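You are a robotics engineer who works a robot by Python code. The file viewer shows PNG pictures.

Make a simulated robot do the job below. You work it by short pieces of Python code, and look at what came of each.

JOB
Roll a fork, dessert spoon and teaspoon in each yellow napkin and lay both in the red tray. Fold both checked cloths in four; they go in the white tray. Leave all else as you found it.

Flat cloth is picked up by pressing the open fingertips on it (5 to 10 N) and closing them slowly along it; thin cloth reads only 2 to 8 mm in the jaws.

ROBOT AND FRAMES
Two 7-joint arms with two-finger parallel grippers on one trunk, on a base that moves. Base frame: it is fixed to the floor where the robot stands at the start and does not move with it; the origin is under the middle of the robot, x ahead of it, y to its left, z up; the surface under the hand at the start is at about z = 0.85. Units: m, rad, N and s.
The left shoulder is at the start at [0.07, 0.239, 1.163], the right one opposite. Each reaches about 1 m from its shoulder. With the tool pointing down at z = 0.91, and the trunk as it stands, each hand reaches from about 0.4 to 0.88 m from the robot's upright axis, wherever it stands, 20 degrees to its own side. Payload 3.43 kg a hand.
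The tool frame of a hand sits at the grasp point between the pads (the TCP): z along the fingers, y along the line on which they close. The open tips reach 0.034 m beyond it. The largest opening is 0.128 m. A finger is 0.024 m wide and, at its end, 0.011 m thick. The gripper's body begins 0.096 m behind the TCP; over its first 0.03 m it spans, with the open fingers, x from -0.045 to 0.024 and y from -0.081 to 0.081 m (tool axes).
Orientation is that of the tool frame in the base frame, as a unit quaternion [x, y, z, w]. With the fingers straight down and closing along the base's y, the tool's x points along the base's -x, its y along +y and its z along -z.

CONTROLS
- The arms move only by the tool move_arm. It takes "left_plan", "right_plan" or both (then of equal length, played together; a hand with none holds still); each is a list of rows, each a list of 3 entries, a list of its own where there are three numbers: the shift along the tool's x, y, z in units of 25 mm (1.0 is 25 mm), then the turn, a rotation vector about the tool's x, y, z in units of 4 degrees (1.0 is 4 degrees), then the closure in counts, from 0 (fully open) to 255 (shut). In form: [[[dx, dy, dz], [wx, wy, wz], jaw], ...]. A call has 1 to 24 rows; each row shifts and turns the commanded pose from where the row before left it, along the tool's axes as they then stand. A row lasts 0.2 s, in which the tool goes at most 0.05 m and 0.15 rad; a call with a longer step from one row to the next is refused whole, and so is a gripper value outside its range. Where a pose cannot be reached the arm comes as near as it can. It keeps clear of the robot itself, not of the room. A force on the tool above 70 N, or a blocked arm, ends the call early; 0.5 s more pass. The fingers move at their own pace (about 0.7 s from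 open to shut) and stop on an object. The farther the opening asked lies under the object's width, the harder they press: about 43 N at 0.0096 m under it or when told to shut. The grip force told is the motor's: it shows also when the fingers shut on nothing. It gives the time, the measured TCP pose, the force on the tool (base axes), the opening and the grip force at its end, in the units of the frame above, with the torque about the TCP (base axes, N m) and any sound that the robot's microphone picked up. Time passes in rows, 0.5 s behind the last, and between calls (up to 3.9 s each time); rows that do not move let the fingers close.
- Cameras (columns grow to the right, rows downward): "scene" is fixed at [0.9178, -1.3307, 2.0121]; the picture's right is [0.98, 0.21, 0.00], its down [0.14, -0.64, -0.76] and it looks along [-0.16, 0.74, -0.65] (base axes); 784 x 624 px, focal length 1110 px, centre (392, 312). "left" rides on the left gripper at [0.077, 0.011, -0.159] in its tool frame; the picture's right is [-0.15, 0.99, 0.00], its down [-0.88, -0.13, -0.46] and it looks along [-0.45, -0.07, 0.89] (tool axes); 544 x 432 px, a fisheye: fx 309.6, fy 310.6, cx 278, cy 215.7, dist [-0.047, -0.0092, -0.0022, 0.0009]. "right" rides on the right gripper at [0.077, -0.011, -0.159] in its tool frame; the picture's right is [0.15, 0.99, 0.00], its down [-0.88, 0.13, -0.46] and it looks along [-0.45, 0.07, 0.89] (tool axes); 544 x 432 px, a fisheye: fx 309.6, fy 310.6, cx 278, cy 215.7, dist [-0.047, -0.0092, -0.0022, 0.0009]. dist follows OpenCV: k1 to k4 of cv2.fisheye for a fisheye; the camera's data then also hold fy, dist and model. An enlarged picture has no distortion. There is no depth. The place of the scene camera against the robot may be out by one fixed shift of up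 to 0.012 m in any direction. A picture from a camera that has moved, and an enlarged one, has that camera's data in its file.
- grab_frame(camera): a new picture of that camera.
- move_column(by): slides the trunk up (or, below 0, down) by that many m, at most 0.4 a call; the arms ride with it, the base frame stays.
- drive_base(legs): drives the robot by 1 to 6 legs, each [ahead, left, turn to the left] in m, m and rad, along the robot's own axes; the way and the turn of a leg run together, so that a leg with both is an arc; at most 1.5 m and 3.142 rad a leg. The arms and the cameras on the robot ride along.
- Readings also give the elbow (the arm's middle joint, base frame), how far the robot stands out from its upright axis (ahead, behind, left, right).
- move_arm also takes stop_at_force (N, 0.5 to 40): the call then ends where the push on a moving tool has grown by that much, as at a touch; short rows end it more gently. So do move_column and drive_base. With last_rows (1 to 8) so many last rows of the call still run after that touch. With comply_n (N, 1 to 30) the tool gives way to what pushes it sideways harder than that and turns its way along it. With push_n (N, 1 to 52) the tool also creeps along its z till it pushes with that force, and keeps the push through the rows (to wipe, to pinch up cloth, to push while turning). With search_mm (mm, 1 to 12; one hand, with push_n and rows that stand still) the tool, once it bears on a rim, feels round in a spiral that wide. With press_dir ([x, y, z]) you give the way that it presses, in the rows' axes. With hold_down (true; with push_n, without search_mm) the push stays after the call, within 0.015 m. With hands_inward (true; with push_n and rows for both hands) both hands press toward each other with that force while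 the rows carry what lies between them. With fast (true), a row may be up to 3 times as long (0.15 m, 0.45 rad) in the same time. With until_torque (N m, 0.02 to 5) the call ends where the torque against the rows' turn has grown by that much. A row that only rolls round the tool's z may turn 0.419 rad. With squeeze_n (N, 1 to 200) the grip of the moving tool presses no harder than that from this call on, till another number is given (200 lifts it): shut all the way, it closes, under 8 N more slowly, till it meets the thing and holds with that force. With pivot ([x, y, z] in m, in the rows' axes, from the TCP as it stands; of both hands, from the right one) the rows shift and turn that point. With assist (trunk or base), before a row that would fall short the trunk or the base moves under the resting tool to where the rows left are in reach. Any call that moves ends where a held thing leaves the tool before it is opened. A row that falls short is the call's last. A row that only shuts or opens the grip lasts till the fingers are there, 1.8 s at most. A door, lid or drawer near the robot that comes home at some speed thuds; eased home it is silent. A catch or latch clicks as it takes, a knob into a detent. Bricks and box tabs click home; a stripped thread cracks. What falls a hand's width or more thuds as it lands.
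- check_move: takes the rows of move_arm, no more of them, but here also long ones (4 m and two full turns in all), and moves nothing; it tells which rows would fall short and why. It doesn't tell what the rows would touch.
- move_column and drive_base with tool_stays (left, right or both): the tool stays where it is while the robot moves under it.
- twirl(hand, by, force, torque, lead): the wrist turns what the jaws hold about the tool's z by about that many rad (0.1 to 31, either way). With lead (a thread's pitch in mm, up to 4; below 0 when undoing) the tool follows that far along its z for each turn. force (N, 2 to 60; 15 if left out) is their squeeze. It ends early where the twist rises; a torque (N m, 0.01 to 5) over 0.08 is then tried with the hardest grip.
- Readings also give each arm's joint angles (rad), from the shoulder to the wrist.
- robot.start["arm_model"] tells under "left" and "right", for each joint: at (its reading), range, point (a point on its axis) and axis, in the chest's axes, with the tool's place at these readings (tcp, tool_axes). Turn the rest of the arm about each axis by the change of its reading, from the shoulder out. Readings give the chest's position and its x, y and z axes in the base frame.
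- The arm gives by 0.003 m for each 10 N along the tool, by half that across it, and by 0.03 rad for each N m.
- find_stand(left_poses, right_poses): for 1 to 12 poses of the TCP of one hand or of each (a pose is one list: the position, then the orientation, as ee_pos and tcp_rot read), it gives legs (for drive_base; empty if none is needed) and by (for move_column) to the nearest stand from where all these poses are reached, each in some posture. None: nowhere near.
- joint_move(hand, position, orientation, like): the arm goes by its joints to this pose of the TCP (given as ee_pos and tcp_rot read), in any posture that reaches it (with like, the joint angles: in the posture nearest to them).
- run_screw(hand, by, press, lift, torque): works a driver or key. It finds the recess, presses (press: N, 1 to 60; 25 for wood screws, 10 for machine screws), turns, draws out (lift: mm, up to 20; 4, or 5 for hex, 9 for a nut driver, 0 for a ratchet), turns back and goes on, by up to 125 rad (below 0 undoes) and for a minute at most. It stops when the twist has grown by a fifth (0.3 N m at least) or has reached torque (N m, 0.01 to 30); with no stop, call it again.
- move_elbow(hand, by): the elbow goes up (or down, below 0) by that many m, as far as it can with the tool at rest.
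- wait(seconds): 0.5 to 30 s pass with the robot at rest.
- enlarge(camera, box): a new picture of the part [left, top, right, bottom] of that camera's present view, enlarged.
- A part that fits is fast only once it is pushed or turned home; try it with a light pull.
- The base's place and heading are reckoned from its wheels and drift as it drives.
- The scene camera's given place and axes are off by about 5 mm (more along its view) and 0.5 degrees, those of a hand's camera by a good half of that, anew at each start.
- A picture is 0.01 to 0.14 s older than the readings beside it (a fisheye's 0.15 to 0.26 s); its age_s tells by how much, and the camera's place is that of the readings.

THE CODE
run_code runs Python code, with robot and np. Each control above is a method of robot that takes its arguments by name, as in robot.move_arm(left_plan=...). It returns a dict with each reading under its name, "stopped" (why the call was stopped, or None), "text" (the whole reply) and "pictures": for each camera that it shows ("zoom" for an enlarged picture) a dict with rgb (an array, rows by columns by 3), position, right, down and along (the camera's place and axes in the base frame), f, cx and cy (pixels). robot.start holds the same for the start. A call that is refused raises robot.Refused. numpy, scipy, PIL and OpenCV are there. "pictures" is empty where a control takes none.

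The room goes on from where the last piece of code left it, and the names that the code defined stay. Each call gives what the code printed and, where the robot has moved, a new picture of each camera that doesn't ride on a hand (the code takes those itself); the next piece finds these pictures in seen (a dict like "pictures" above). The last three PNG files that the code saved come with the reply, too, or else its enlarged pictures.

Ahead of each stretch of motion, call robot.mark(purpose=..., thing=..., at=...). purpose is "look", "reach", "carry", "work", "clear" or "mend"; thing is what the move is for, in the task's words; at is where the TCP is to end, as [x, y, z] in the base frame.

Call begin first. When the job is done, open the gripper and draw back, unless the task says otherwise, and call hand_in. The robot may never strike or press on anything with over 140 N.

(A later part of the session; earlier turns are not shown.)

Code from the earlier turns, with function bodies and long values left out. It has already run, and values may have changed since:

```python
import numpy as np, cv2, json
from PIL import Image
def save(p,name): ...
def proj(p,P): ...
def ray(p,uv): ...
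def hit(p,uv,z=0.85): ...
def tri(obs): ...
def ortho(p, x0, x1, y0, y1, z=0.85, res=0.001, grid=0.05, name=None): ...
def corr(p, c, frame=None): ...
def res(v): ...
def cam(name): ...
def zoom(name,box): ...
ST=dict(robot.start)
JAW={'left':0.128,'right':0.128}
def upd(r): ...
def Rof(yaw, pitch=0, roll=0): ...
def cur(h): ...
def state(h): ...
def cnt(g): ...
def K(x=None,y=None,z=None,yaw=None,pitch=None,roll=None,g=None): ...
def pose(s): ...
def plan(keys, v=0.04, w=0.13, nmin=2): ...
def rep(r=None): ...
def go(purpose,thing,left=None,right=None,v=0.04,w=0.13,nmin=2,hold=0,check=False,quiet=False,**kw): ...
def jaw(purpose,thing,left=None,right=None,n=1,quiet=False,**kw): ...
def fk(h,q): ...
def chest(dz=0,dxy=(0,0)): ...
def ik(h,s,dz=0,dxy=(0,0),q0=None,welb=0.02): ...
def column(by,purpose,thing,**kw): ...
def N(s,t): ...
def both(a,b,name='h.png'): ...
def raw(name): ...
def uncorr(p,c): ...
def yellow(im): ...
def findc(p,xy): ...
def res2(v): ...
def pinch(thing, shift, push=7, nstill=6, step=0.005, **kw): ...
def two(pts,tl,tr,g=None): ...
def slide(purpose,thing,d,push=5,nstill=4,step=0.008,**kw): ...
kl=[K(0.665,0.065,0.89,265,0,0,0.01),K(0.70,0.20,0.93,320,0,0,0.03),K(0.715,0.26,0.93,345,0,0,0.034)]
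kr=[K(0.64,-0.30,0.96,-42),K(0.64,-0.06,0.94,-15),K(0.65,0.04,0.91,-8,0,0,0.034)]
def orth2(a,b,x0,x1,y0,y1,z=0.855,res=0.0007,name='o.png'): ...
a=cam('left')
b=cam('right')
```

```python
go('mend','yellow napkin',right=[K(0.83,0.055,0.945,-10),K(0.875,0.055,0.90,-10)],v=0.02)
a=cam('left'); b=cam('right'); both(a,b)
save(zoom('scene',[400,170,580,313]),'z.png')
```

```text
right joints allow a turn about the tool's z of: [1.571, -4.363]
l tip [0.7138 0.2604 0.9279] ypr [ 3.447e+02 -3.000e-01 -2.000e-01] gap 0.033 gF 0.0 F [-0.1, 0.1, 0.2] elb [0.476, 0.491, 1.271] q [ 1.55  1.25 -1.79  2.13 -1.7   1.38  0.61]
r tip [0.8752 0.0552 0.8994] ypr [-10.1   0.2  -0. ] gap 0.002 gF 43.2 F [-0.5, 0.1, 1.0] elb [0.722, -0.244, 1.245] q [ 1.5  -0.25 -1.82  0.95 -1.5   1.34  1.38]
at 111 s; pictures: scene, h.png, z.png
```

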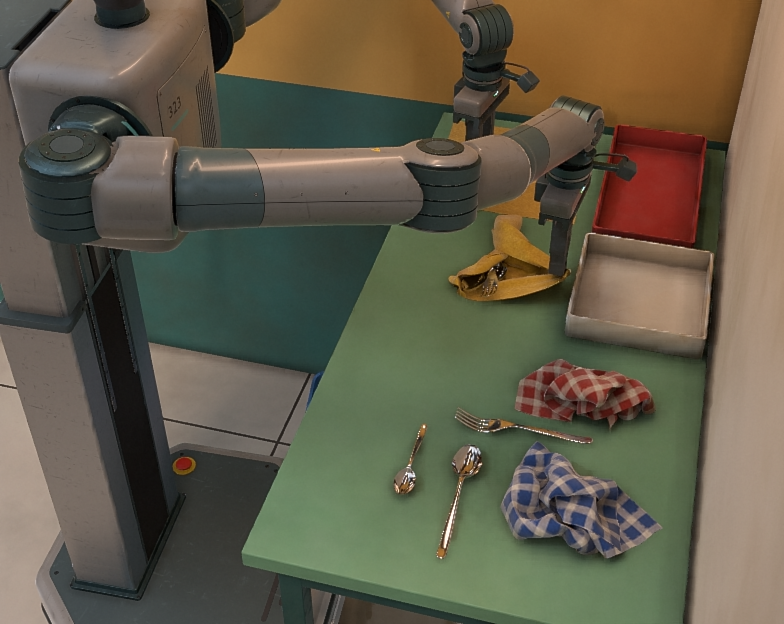

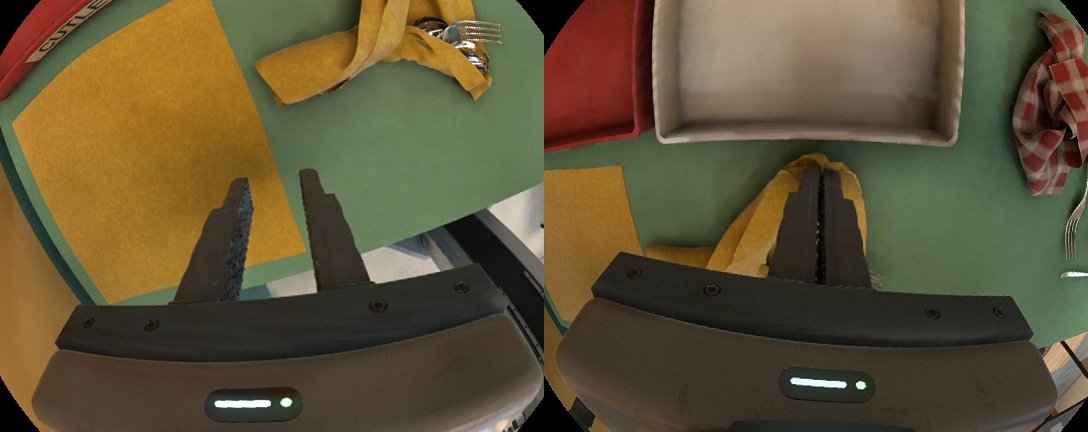

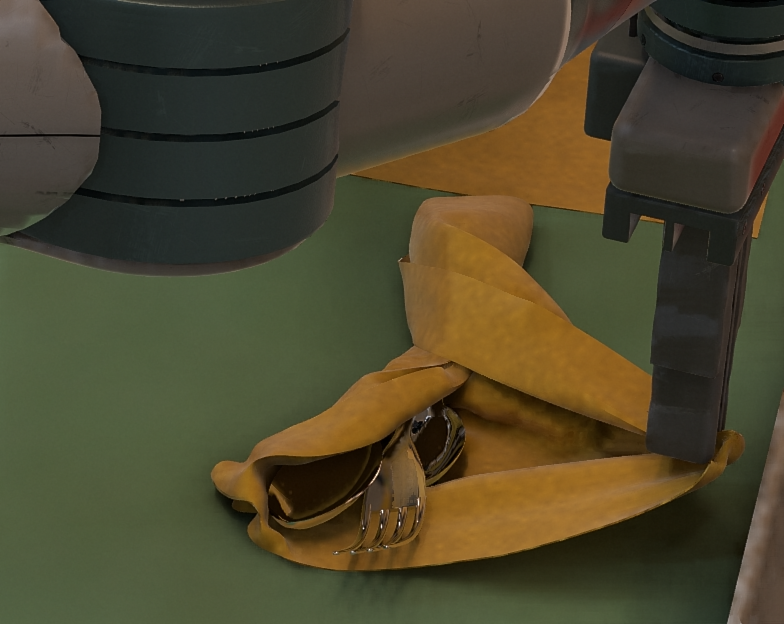

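```python
rep()
a=cam('left'); zl=zoom('left',[240,0,510,150]); save(zl,'zl.png')
ortho(a,0.62,0.88,-0.02,0.30,z=0.862,res=0.0005,grid=0.02,name='o.png')
save(zoom('scene',[440,200,575,307]),'z.png')
```

```text
l tip [0.7138 0.2604 0.9279] ypr [ 3.447e+02 -3.000e-01 -2.000e-01] gap 0.033 gF 0.0 F [-0.1, 0.1, 0.2] elb [0.476, 0.491, 1.271] q [ 1.55  1.25 -1.79  2.13 -1.7   1.38  0.61]
r tip [0.8752 0.0552 0.8994] ypr [-10.1   0.2  -0. ] gap 0.002 gF 43.2 F [-0.5, 0.1, 1.0] elb [0.722, -0.244, 1.245] q [ 1.5  -0.25 -1.82  0.95 -1.5   1.34  1.38]
at 111 s; pictures: zl.png, o.png, z.png
```

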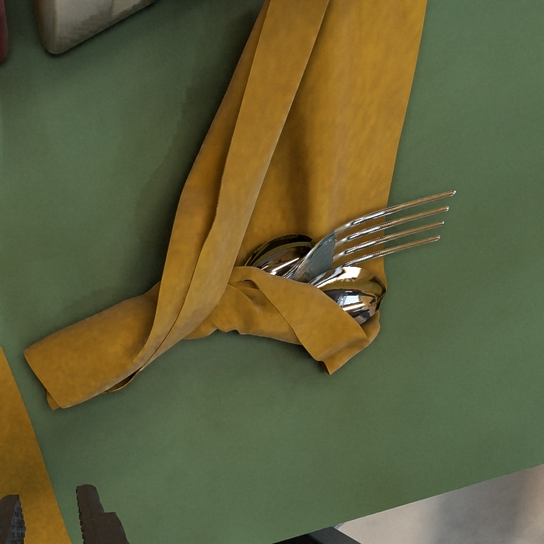

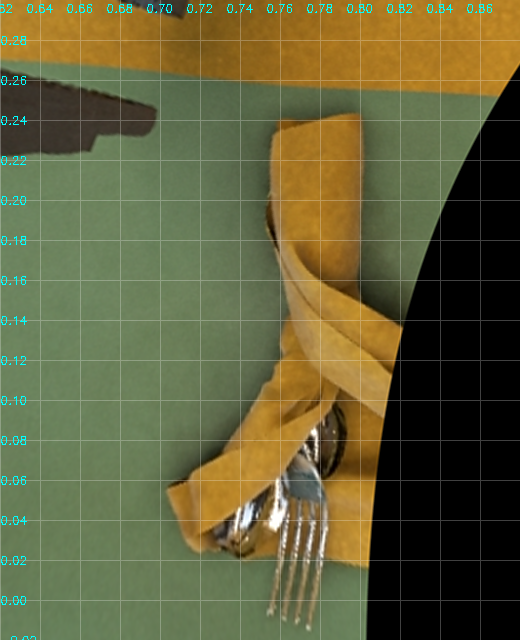

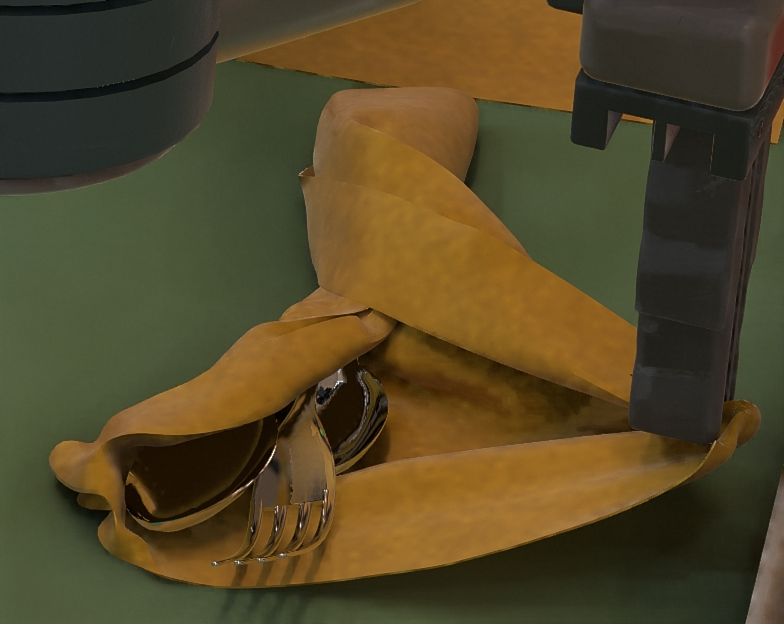

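```python
go('mend','yellow napkin',right=[K(0.85,0.05,0.965,-10),K(0.82,0.05,1.025,-10)],v=0.014)
a=cam('left'); b=cam('right'); both(a,b)
save(zoom('scene',[400,150,600,310]),'z.png')
```

```text
right joints allow a turn about the tool's z of: [1.396, -4.538]
l tip [0.7138 0.2604 0.9279] ypr [ 3.448e+02 -3.000e-01 -2.000e-01] gap 0.033 gF 0.1 F [0.0, 0.2, 0.3] elb [0.476, 0.491, 1.271] q [ 1.55  1.25 -1.79  2.12 -1.7   1.38  0.61]
r tip [0.82   0.0494 1.0256] ypr [-9.5 -0.1 -0.1] gap 0.002 gF 42.8 F [-0.1, -0.1, -0.3] elb [0.732, -0.279, 1.331] q [ 1.7  -0.16 -1.71  1.26 -1.4   1.46  1.58]
at 116 s; pictures: scene, h.png, z.png
```

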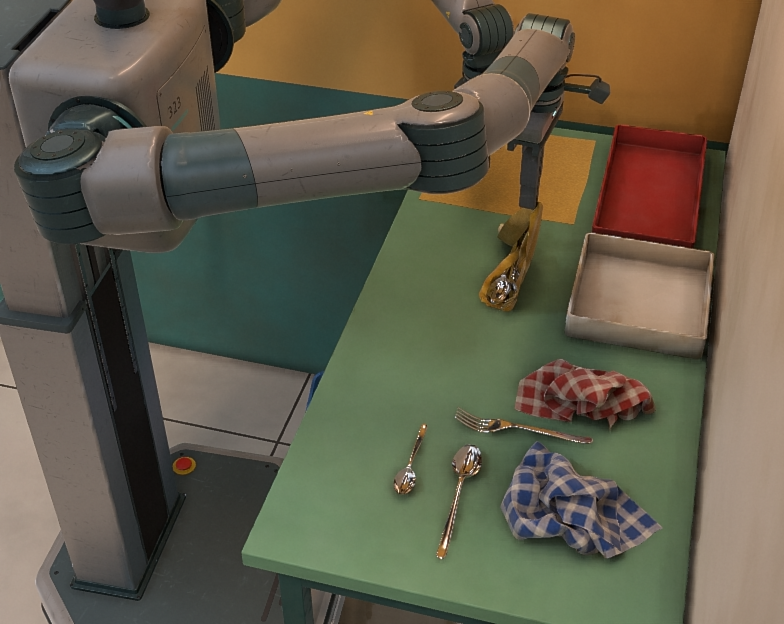

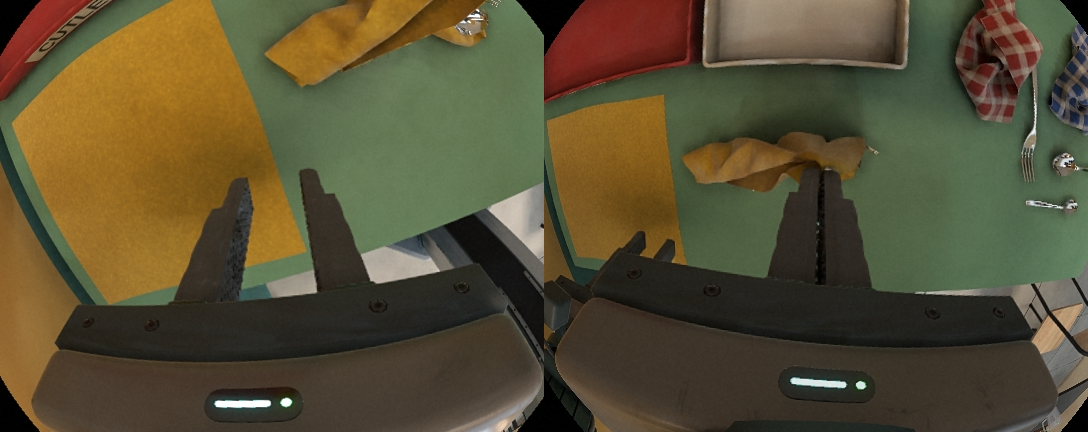

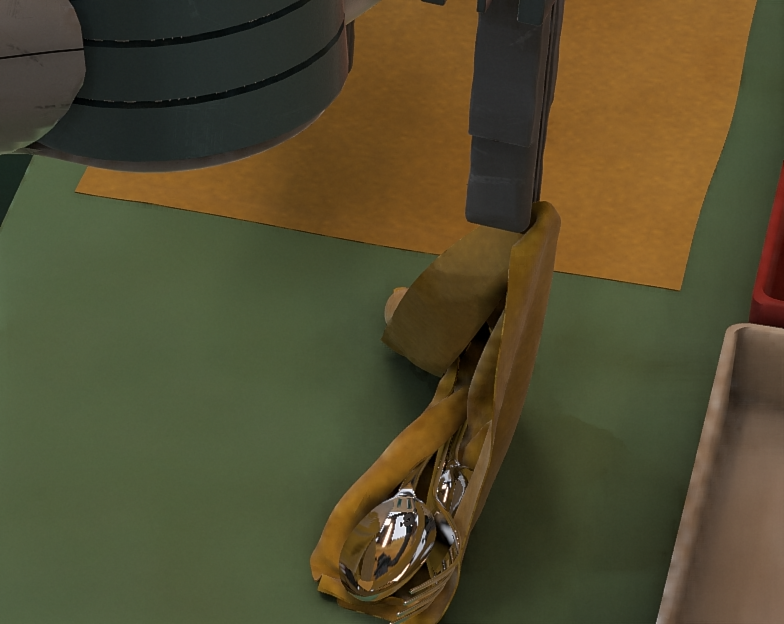

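```python
go('mend','yellow napkin',right=[K(0.825,0.06,1.08,-10),K(0.83,0.06,1.125,-10)],v=0.012)
a=cam('left'); b=cam('right'); both(a,b)
save(zoom('scene',[400,130,630,340]),'z.png')
```

```text
right joints allow a turn about the tool's z of: [1.571, -4.538]
l tip [0.7138 0.2603 0.9279] ypr [ 3.448e+02 -3.000e-01 -2.000e-01] gap 0.033 gF 0.1 F [0.0, 0.0, 0.2] elb [0.476, 0.491, 1.271] q [ 1.55  1.25 -1.79  2.12 -1.7   1.38  0.61]
r tip [0.8298 0.0603 1.1257] ypr [-10.    0.2  -0. ] gap 0.002 gF 43.1 F [0.1, 0.2, 0.8] elb [0.717, -0.264, 1.384] q [ 1.83 -0.2  -1.62  1.14 -1.31  1.58  1.52]
at 121 s; pictures: scene, h.png, z.png
```

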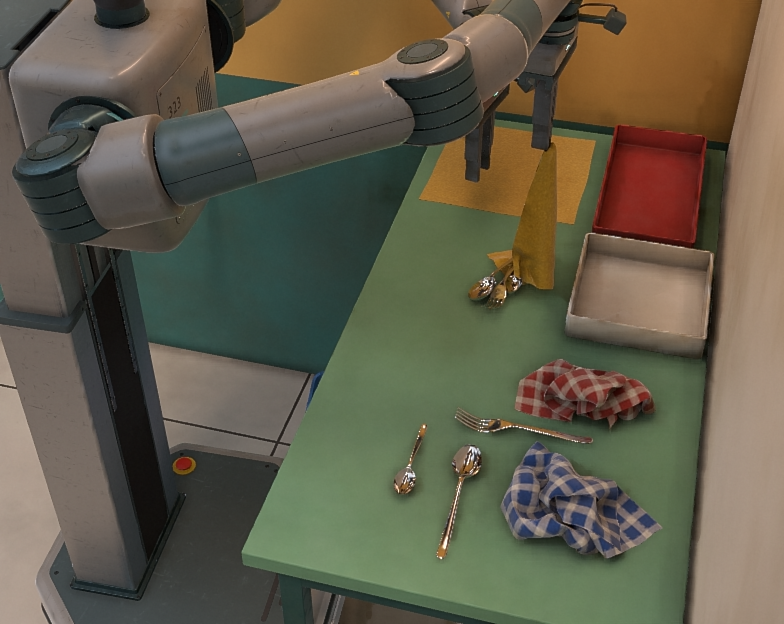

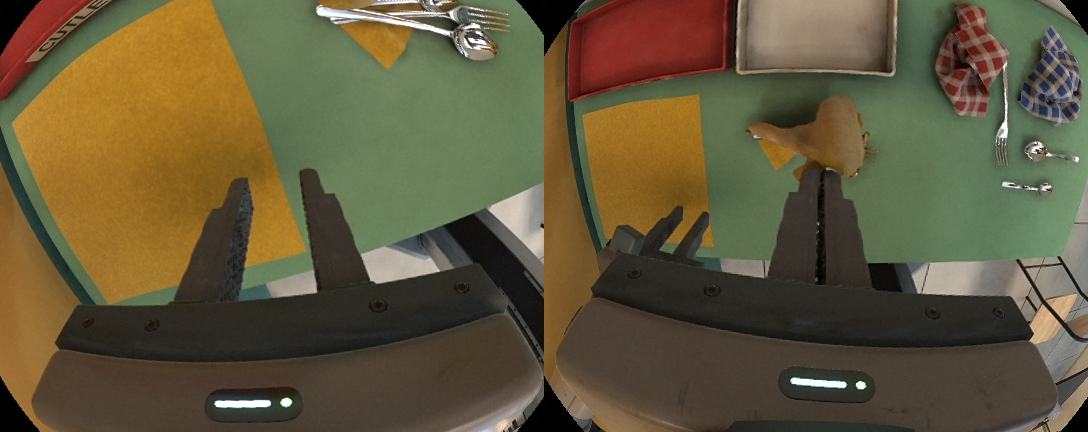

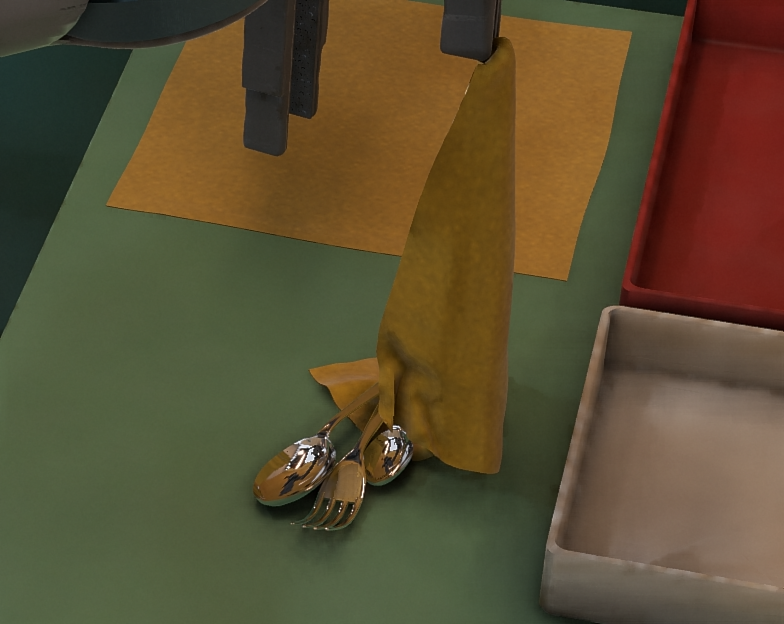

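```python
kr=[K(0.85,0.05,1.19,-10,8),K(0.85,0.02,1.26,-10,16),K(0.80,-0.16,1.275,-10,20)]
go('mend','yellow napkin',right=kr,check=True)
go('mend','yellow napkin',right=kr,v=0.022)
a=cam('left'); b=cam('right'); both(a,b)
save(zoom('scene',[430,220,570,331]),'z.png')
```

```text
10 rows; every row is in reach
right joints allow a turn about the tool's z of: [1.92, -4.712]
l tip [0.7137 0.26   0.9281] ypr [ 3.448e+02 -3.000e-01 -2.000e-01] gap 0.033 gF 0.2 F [-0.1, 0.2, 0.4] elb [0.475, 0.492, 1.271] q [ 1.55  1.25 -1.79  2.12 -1.7   1.37  0.61]
r tip [ 0.7998 -0.161   1.2746] ypr [-10.2  19.9  -0.3] gap 0.002 gF 43.1 F [1.4, -0.4, -0.1] elb [0.67, -0.497, 1.5011] q [ 2.13  0.35 -1.55  1.88 -1.36  1.6   1.72]
at 127 s; pictures: scene, h.png, z.png
```

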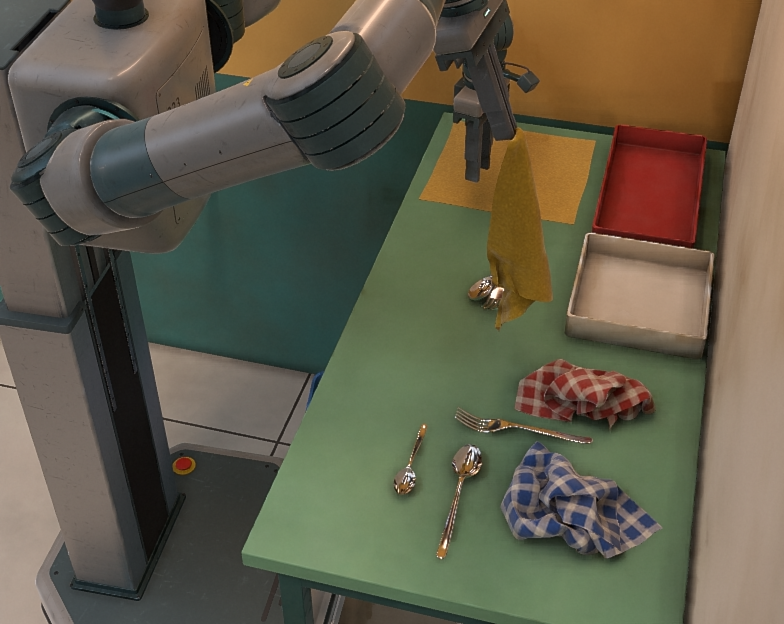

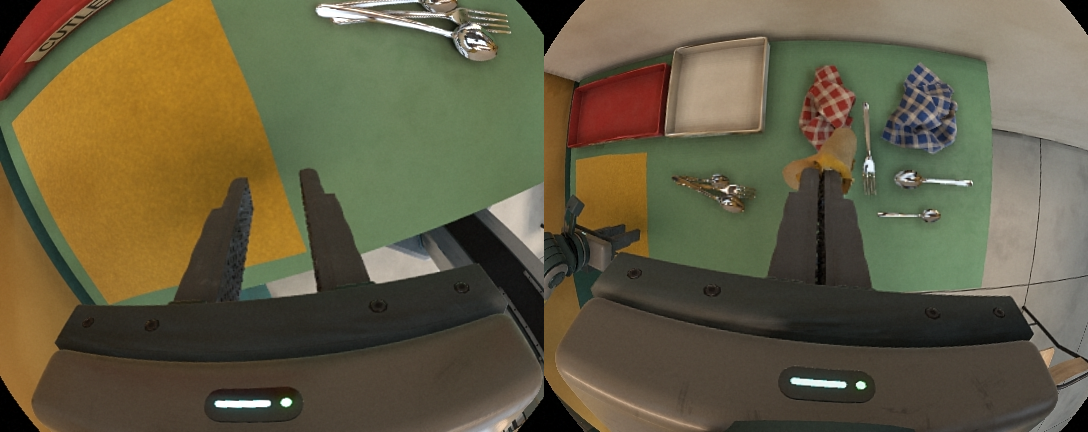

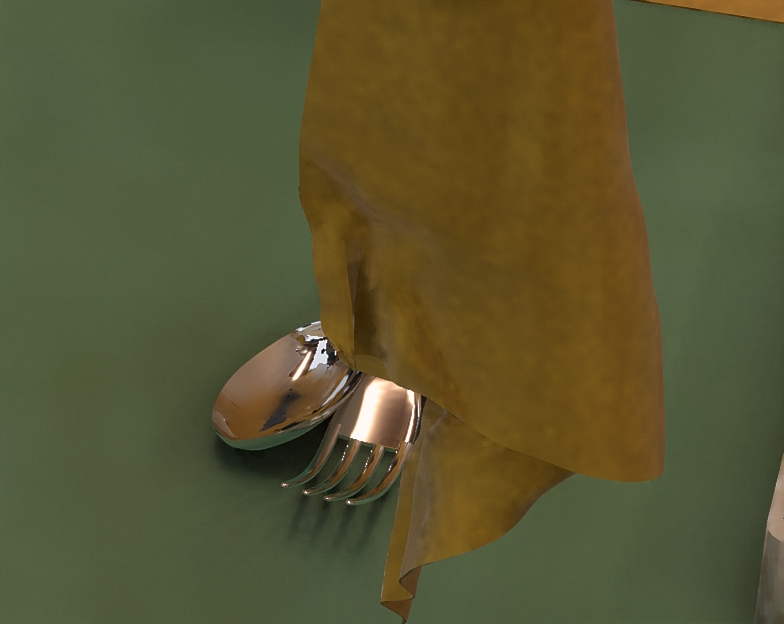

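```python
zr_=zoom('right',[115,150,225,235]); zl=zoom('left',[300,0,520,90])
orth2(zl,zr_,0.70,0.88,-0.02,0.22,z=0.862,res=0.0004)
both(zl,zr_,'hz.png')
```

```text
at 129 s; pictures: o.png, hz.png
```

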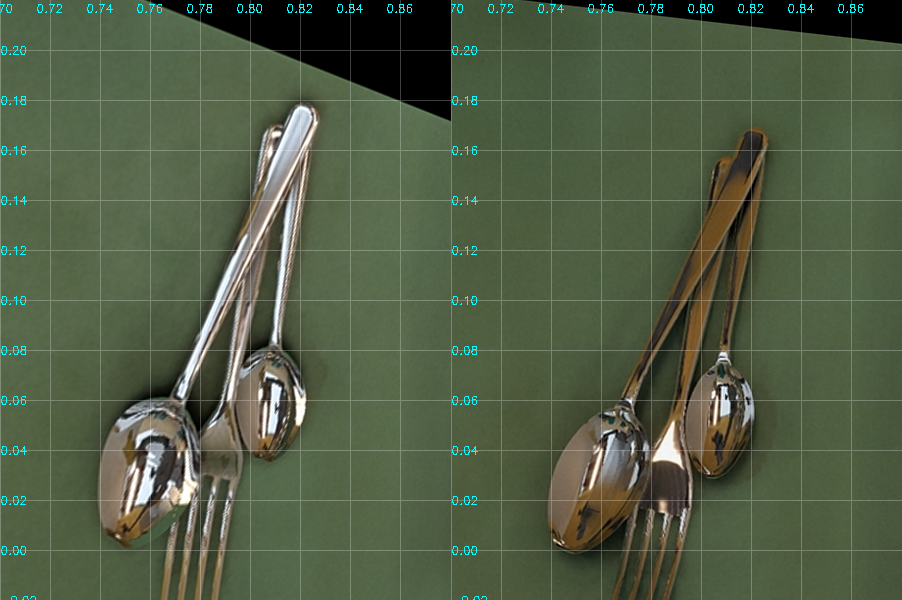

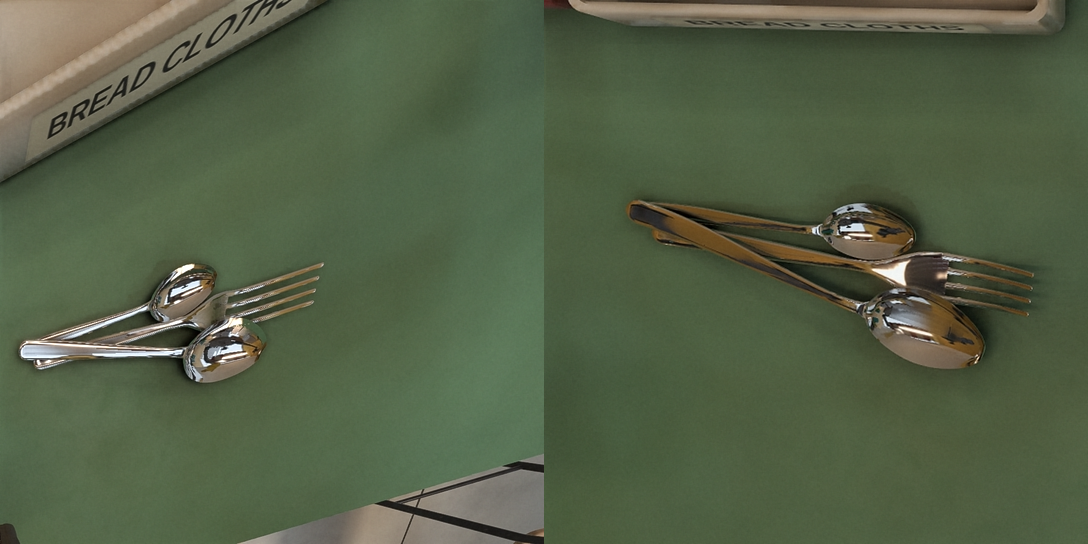

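```python
go('mend','dessert spoon',left=[K(0.765,0.14,0.925,275,0,0,0.02),K(0.781,0.084,0.888,246.5,0,0,0.016)])
a=cam('left'); save(a,'l.png')
ortho(zoom('left',[200,20,360,200]),0.73,0.85,0.0,0.14,z=0.866,res=0.00025,grid=0.01,name='o.png')
```

```text
left joints allow a turn about the tool's z of: [2.269, -3.84]
l tip [0.7818 0.0844 0.8881] ypr [ 2.469e+02 -2.000e-01  4.000e-01] gap 0.0171 gF 0.1 F [-0.3, 0.6, 0.5] elb [0.636, 0.376, 1.25] q [ 1.5   0.78 -1.82  1.98 -1.75  1.32 -0.75]
r tip [ 0.7997 -0.161   1.2746] ypr [-10.2  19.7  -0.4] gap 0.002 gF 42.8 F [1.3, -0.9, -0.3] elb [0.67, -0.496, 1.502] q [ 2.13  0.34 -1.55  1.88 -1.35  1.6   1.72]
at 132 s; pictures: scene, l.png, o.png
```

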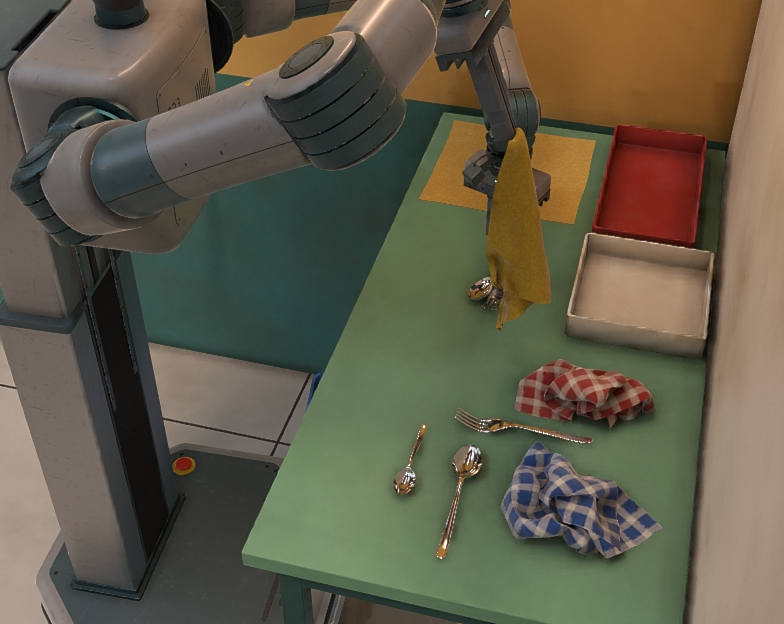

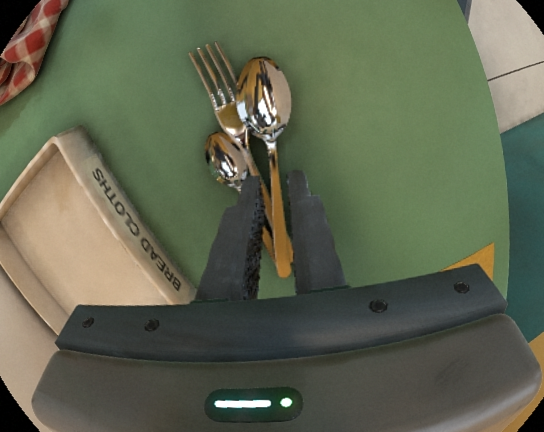

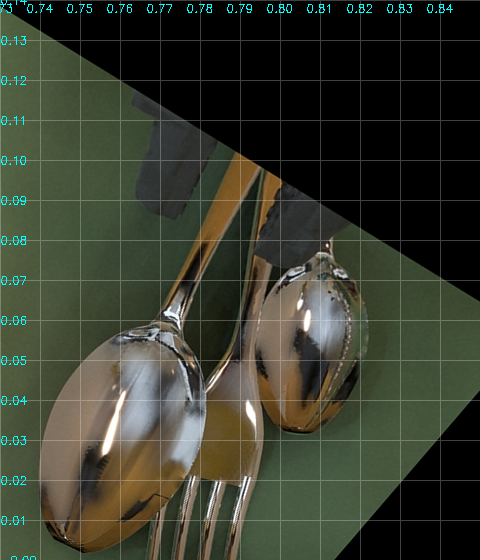

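```python
go('mend','dessert spoon',left=[K(0.7812,0.083,0.859,246.5,0,0,0.016)],v=0.005,stop_at_force=3)
jaw('mend','dessert spoon',left=0.0,squeeze_n=200)
a=cam('left'); save(zoom('left',[190,40,370,290]),'zl.png')
```

```text
STOPPED: stopped in row 7 (left hand): the force on the tool changed by as much as was asked; the commanded pose now lies on the row's line, as far along as the tool got
left joints allow a turn about the tool's z of: [2.269, -3.84] | stopped in row 7 (left hand): the force on the tool changed by as much as was asked; the commanded pose now lies on the row's line, as far along as the tool got
l tip [0.7819 0.0833 0.8609] ypr [ 2.464e+02  1.000e-01 -2.000e-01] gap 0.0171 gF 0.0 F [0.1, -0.4, 1.7] elb [0.637, 0.373, 1.238] q [ 1.47  0.77 -1.85  1.96 -1.78  1.27 -0.76]
r tip [ 0.7996 -0.1611  1.2745] ypr [-10.2  19.7  -0.4] gap 0.002 gF 42.7 F [0.9, -1.2, -0.3] elb [0.67, -0.496, 1.502] q [ 2.13  0.34 -1.55  1.88 -1.35  1.6   1.72]
left joints allow a turn about the tool's z of: [2.269, -3.84]
l tip [0.7813 0.0833 0.861 ] ypr [ 2.464e+02  1.000e-01 -4.000e-01] gap 0.0055 gF 42.6 F [0.3, 0.2, 1.1] elb [0.637, 0.374, 1.238] q [ 1.46  0.77 -1.85  1.96 -1.78  1.27 -0.76]
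r tip [ 0.7996 -0.1609  1.2746] ypr [-10.2  19.7  -0.4] gap 0.002 gF 43.5 F [1.0, -1.3, -0.3] elb [0.67, -0.496, 1.502] q [ 2.13  0.34 -1.55  1.88 -1.35  1.6   1.72]
at 135 s; pictures: scene, zl.png
```

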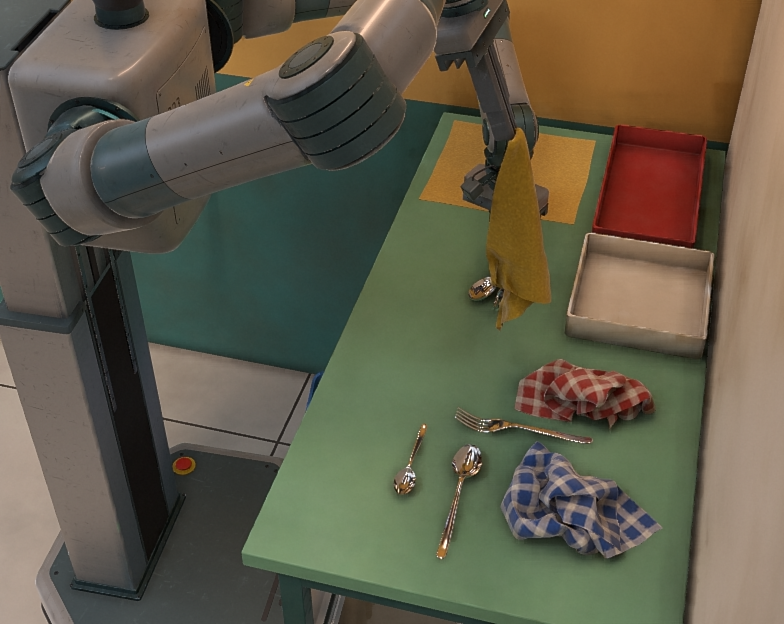

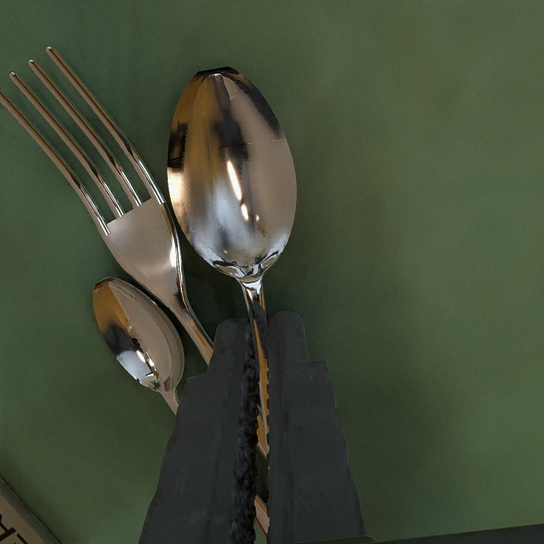

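```python
N2O=np.array([0.611,0.27]); N2U=np.array([0.9972,-0.0747]); N2V=np.array([0.066,0.9978])
def N2(s,t): return N2O+s*N2U+t*N2V
go('mend','dessert spoon',left=[K(0.781,0.088,0.89,247),K(0.735,0.33,0.905,262),K(*N2(0.088,0.133),0.885,266.2),K(*N2(0.088,0.133),0.8625)],v=0.035)
a=cam('left'); save(a,'l.png')
```

```text
left joints allow a turn about the tool's z of: [1.745, -4.014]
l tip [0.7087 0.3963 0.8626] ypr [ 2.662e+02  2.000e-01 -3.000e-01] gap 0.0055 gF 42.8 F [-0.4, 0.2, -0.2] elb [0.411, 0.511, 1.26] q [ 1.43  1.4  -1.82  1.86 -1.71  1.2  -1.16]
r tip [ 0.7999 -0.1608  1.2744] ypr [-10.2  19.7  -0.4] gap 0.002 gF 42.6 F [0.5, -1.0, 0.0] elb [0.67, -0.497, 1.502] q [ 2.13  0.35 -1.56  1.88 -1.36  1.6   1.72]
at 138 s; pictures: scene, l.png
```

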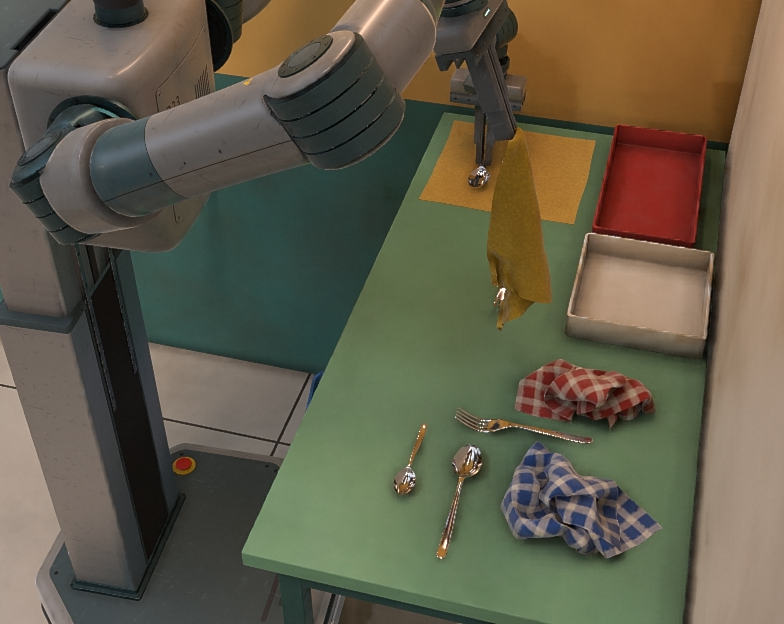

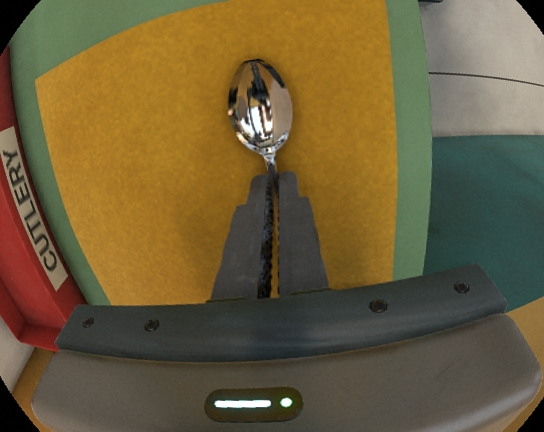

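```python
jaw('clear','dessert spoon',left=0.018,n=2,quiet=True)
go('mend','fork',left=[K(0.711,0.39,0.895,266),K(0.785,0.12,0.905,262,g=0.016),K(0.796,0.076,0.888,260,g=0.016)])
a=cam('left'); save(a,'l.png')
ortho(zoom('left',[180,20,360,300]),0.75,0.86,-0.04,0.18,z=0.861,res=0.0003,grid=0.01,name='o.png')
```

```text
left joints allow a turn about the tool's z of: [2.443, -3.491]
l tip [0.7947 0.0757 0.8882] ypr [ 2.598e+02  1.000e-01 -1.000e-01] gap 0.0148 gF 0.1 F [-0.1, 0.3, 0.4] elb [0.644, 0.367, 1.25] q [ 1.5   0.75 -1.82  1.94 -1.74  1.32 -0.54]
r tip [ 0.7992 -0.1607  1.2747] ypr [-10.2  19.7  -0.4] gap 0.002 gF 42.6 F [0.7, -1.4, 1.0] elb [0.67, -0.496, 1.503] q [ 2.13  0.35 -1.55  1.88 -1.36  1.6   1.73]
at 142 s; pictures: scene, l.png, o.png
```

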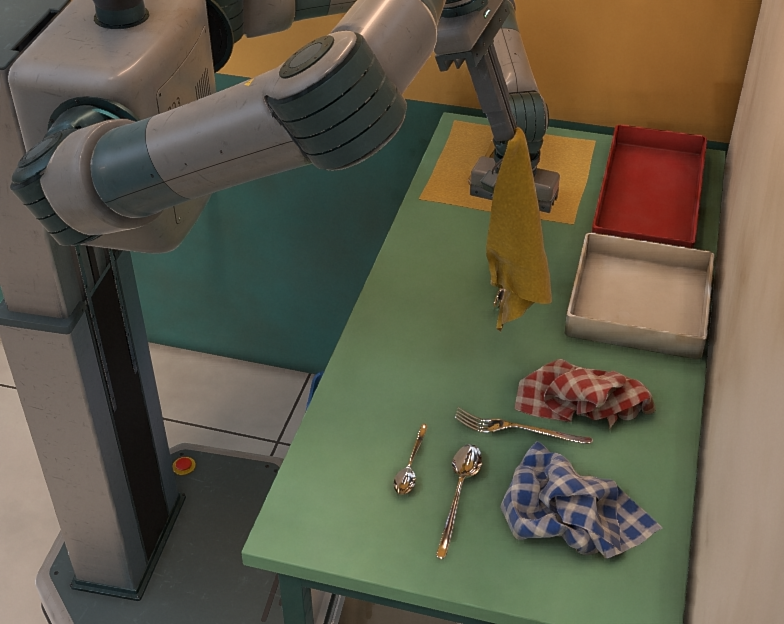

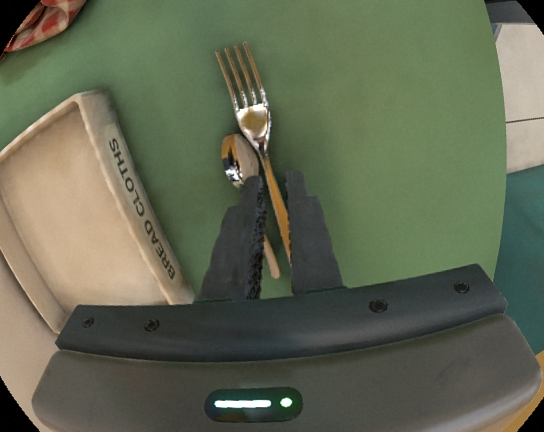

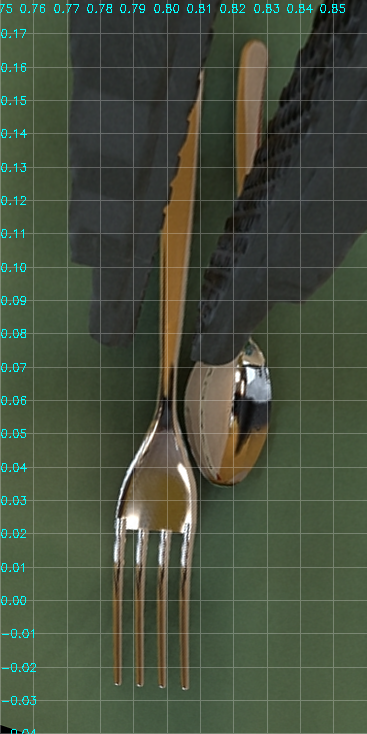

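```python
go('mend','fork',left=[K(0.801,0.093,0.87,266.5,0,0,0.015)],v=0.015,quiet=True)
go('mend','fork',left=[K(0.801,0.093,0.8545,266.5,0,0,0.015)],v=0.005,stop_at_force=3)
jaw('mend','fork',left=0.0)
if ST['left_finger_gap']>0.003:
    go('mend','fork',left=[K(0.797,0.097,0.885),K(0.74,0.35,0.915),K(*N2(0.088,0.162),0.882,266.2)],v=0.035)
a=cam('left'); save(a,'l.png'); save(zoom('left',[170,0,370,200]),'zl.png')
```

```text
STOPPED: stopped in row 4 (left hand): the force on the tool changed by as much as was asked; the commanded pose now lies on the row's line, as far along as the tool got
left joints allow a turn about the tool's z of: [2.443, -3.491] | stopped in row 4 (left hand): the force on the tool changed by as much as was asked; the commanded pose now lies on the row's line, as far along as the tool got
l tip [0.8022 0.0933 0.8638] ypr [266.4  -0.   -0.3] gap 0.0148 gF 0.1 F [-0.3, -0.5, 2.0] elb [0.636, 0.374, 1.236] q [ 1.45  0.78 -1.82  1.9  -1.76  1.28 -0.48]
r tip [ 0.8    -0.161   1.2742] ypr [-10.2  19.7  -0.4] gap 0.002 gF 43.2 F [0.9, -1.2, 0.1] elb [0.67, -0.496, 1.502] q [ 2.13  0.35 -1.56  1.88 -1.36  1.6   1.72]
left joints allow a turn about the tool's z of: [2.443, -3.491]
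l tip [0.8015 0.0933 0.8637] ypr [266.5  -0.   -0.3] gap 0.0 gF 33.6 F [0.4, 0.2, 0.4] elb [0.636, 0.374, 1.236] q [ 1.45  0.78 -1.82  1.9  -1.76  1.28 -0.48]
r tip [ 0.7996 -0.1608  1.2746] ypr [-10.2  19.7  -0.4] gap 0.002 gF 43.2 F [0.6, -1.3, 0.5] elb [0.67, -0.496, 1.502] q [ 2.13  0.35 -1.55  1.88 -1.36  1.6   1.73]
at 145 s; pictures: scene, l.png, zl.png
```

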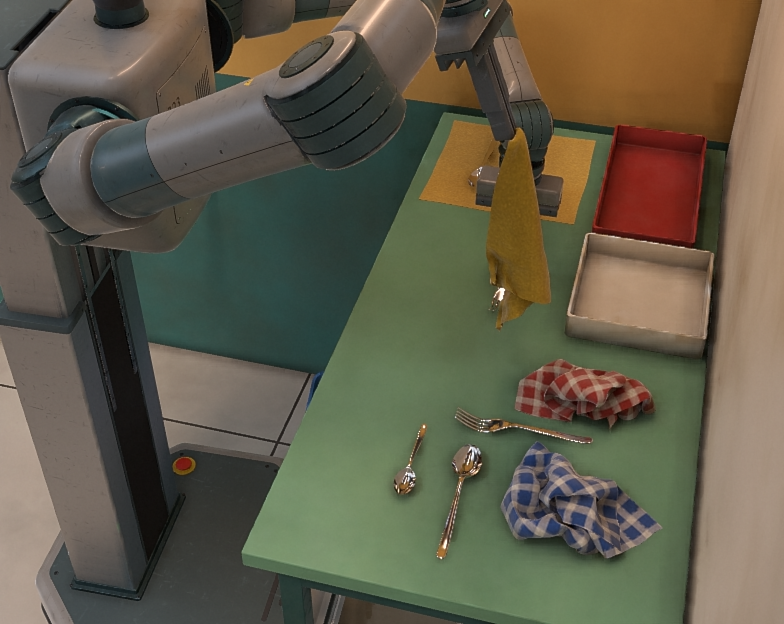

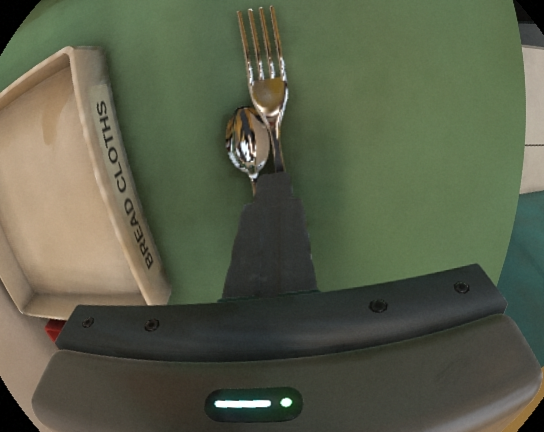

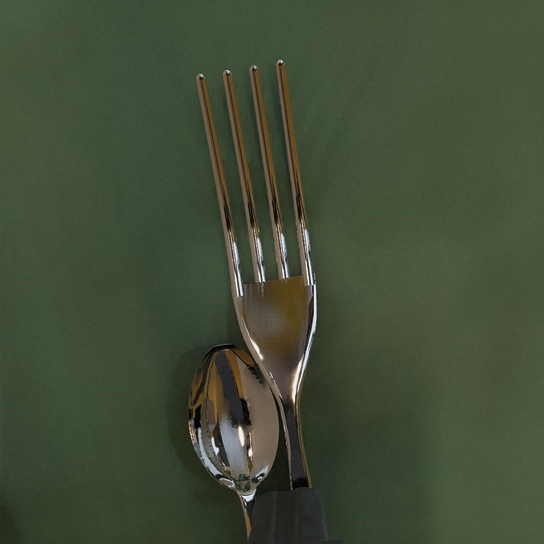

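```python
b=cam('right')
orth2(zoom('left',[200,60,330,200]),zoom('right',[115,150,225,235]),0.77,0.86,0.0,0.18,z=0.862,res=0.00025)
```

```text
at 145 s; pictures: o.png
```

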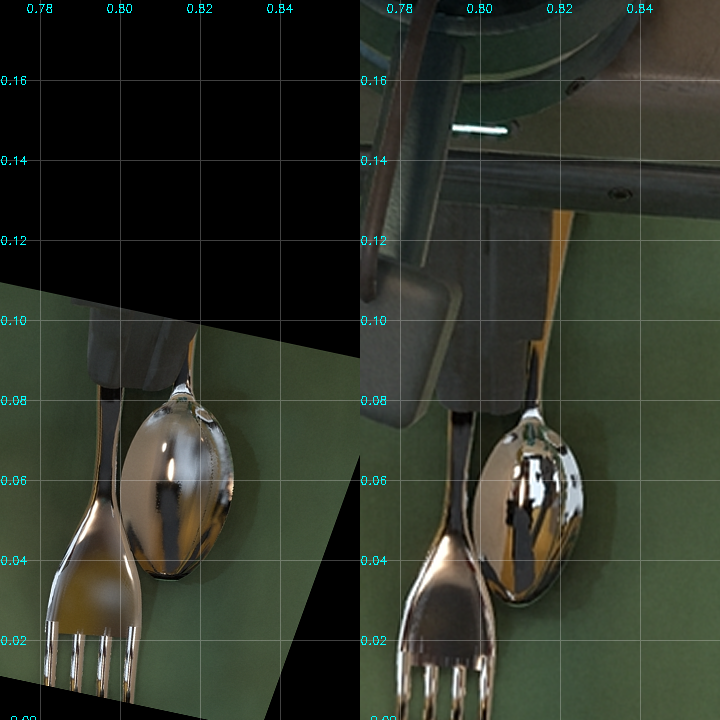

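```python
go('mend','teaspoon',left=[K(0.806,0.095,0.870,266,g=0.012),K(0.8215,0.101,0.870,264.5,g=0.018),K(0.8215,0.101,0.8612)],v=0.007,quiet=True)
go('mend','teaspoon',left=[K(0.8275,0.1005,0.861),K(0.829,0.1005,0.854)],v=0.003,stop_at_force=4)
jaw('mend','teaspoon',left=0.0)
a=cam('left'); save(zoom('left',[170,0,370,200]),'zl.png')
```

```text
left joints allow a turn about the tool's z of: [2.443, -3.665]
l tip [0.8293 0.1    0.8542] ypr [ 2.648e+02 -0.000e+00 -2.000e-01] gap 0.016 gF 0.1 F [-0.1, 0.1, 0.7] elb [0.642, 0.366, 1.23] q [ 1.44  0.75 -1.81  1.79 -1.74  1.27 -0.59]
r tip [ 0.7998 -0.1609  1.2745] ypr [-10.2  19.7  -0.4] gap 0.002 gF 42.9 F [0.3, -1.2, 1.0] elb [0.67, -0.496, 1.502] q [ 2.13  0.35 -1.55  1.88 -1.36  1.6   1.73]
left joints allow a turn about the tool's z of: [2.443, -3.665]
l tip [0.8293 0.1001 0.8543] ypr [ 2.648e+02 -0.000e+00 -2.000e-01] gap 0.0046 gF 42.7 F [0.3, 0.4, 2.0] elb [0.642, 0.366, 1.23] q [ 1.44  0.75 -1.81  1.79 -1.74  1.27 -0.59]
r tip [ 0.7995 -0.1609  1.2747] ypr [-10.2  19.7  -0.4] gap 0.002 gF 43.0 F [0.2, -1.4, 0.9] elb [0.67, -0.496, 1.503] q [ 2.13  0.35 -1.55  1.88 -1.36  1.6   1.73]
at 149 s; pictures: scene, zl.png
```

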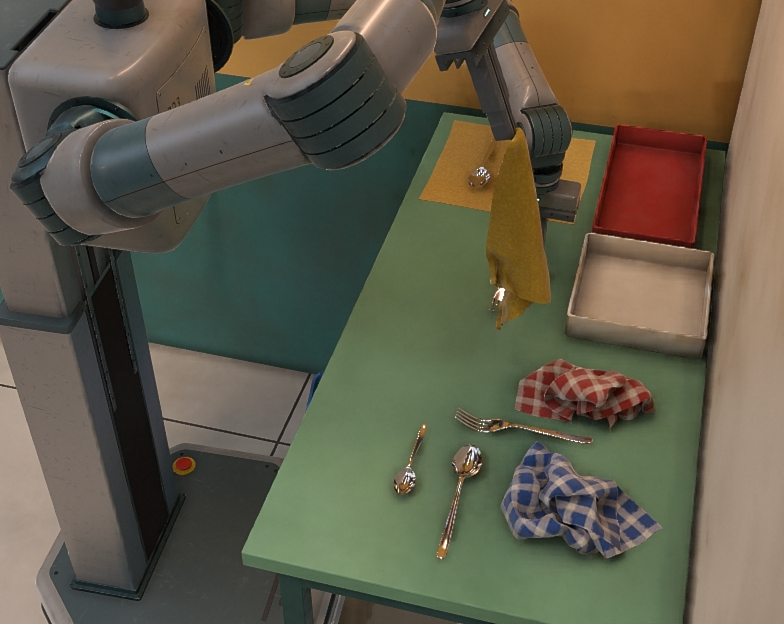

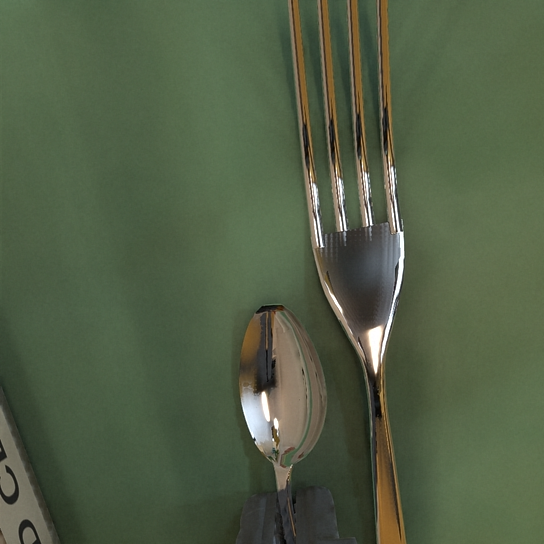

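```python
a=cam('left'); ortho(a,0.76,0.86,-0.04,0.10,z=0.861,res=0.0003,grid=0.01,name='o.png')
go('mend','teaspoon',left=[K(0.827,0.105,0.885),K(0.735,0.36,0.91,266),K(*N2(0.0715,0.167),0.885,266.2),K(*N2(0.0715,0.167),0.8625)],v=0.035)
a=cam('left'); save(a,'l.png')
```

```text
left joints allow a turn about the tool's z of: [1.745, -4.189]
l tip [0.6948 0.4322 0.8623] ypr [ 2.662e+02 -2.000e-01  0.000e+00] gap 0.0015 gF 42.6 F [0.1, 0.3, 0.0] elb [0.389, 0.516, 1.261] q [ 1.46  1.45 -1.85  1.82 -1.69  1.2  -1.25]
r tip [ 0.8002 -0.1607  1.2743] ypr [-10.2  19.7  -0.4] gap 0.002 gF 43.2 F [1.0, -0.8, -0.8] elb [0.669, -0.497, 1.5] q [ 2.13  0.35 -1.55  1.87 -1.35  1.61  1.72]
at 152 s; pictures: scene, o.png, l.png
```

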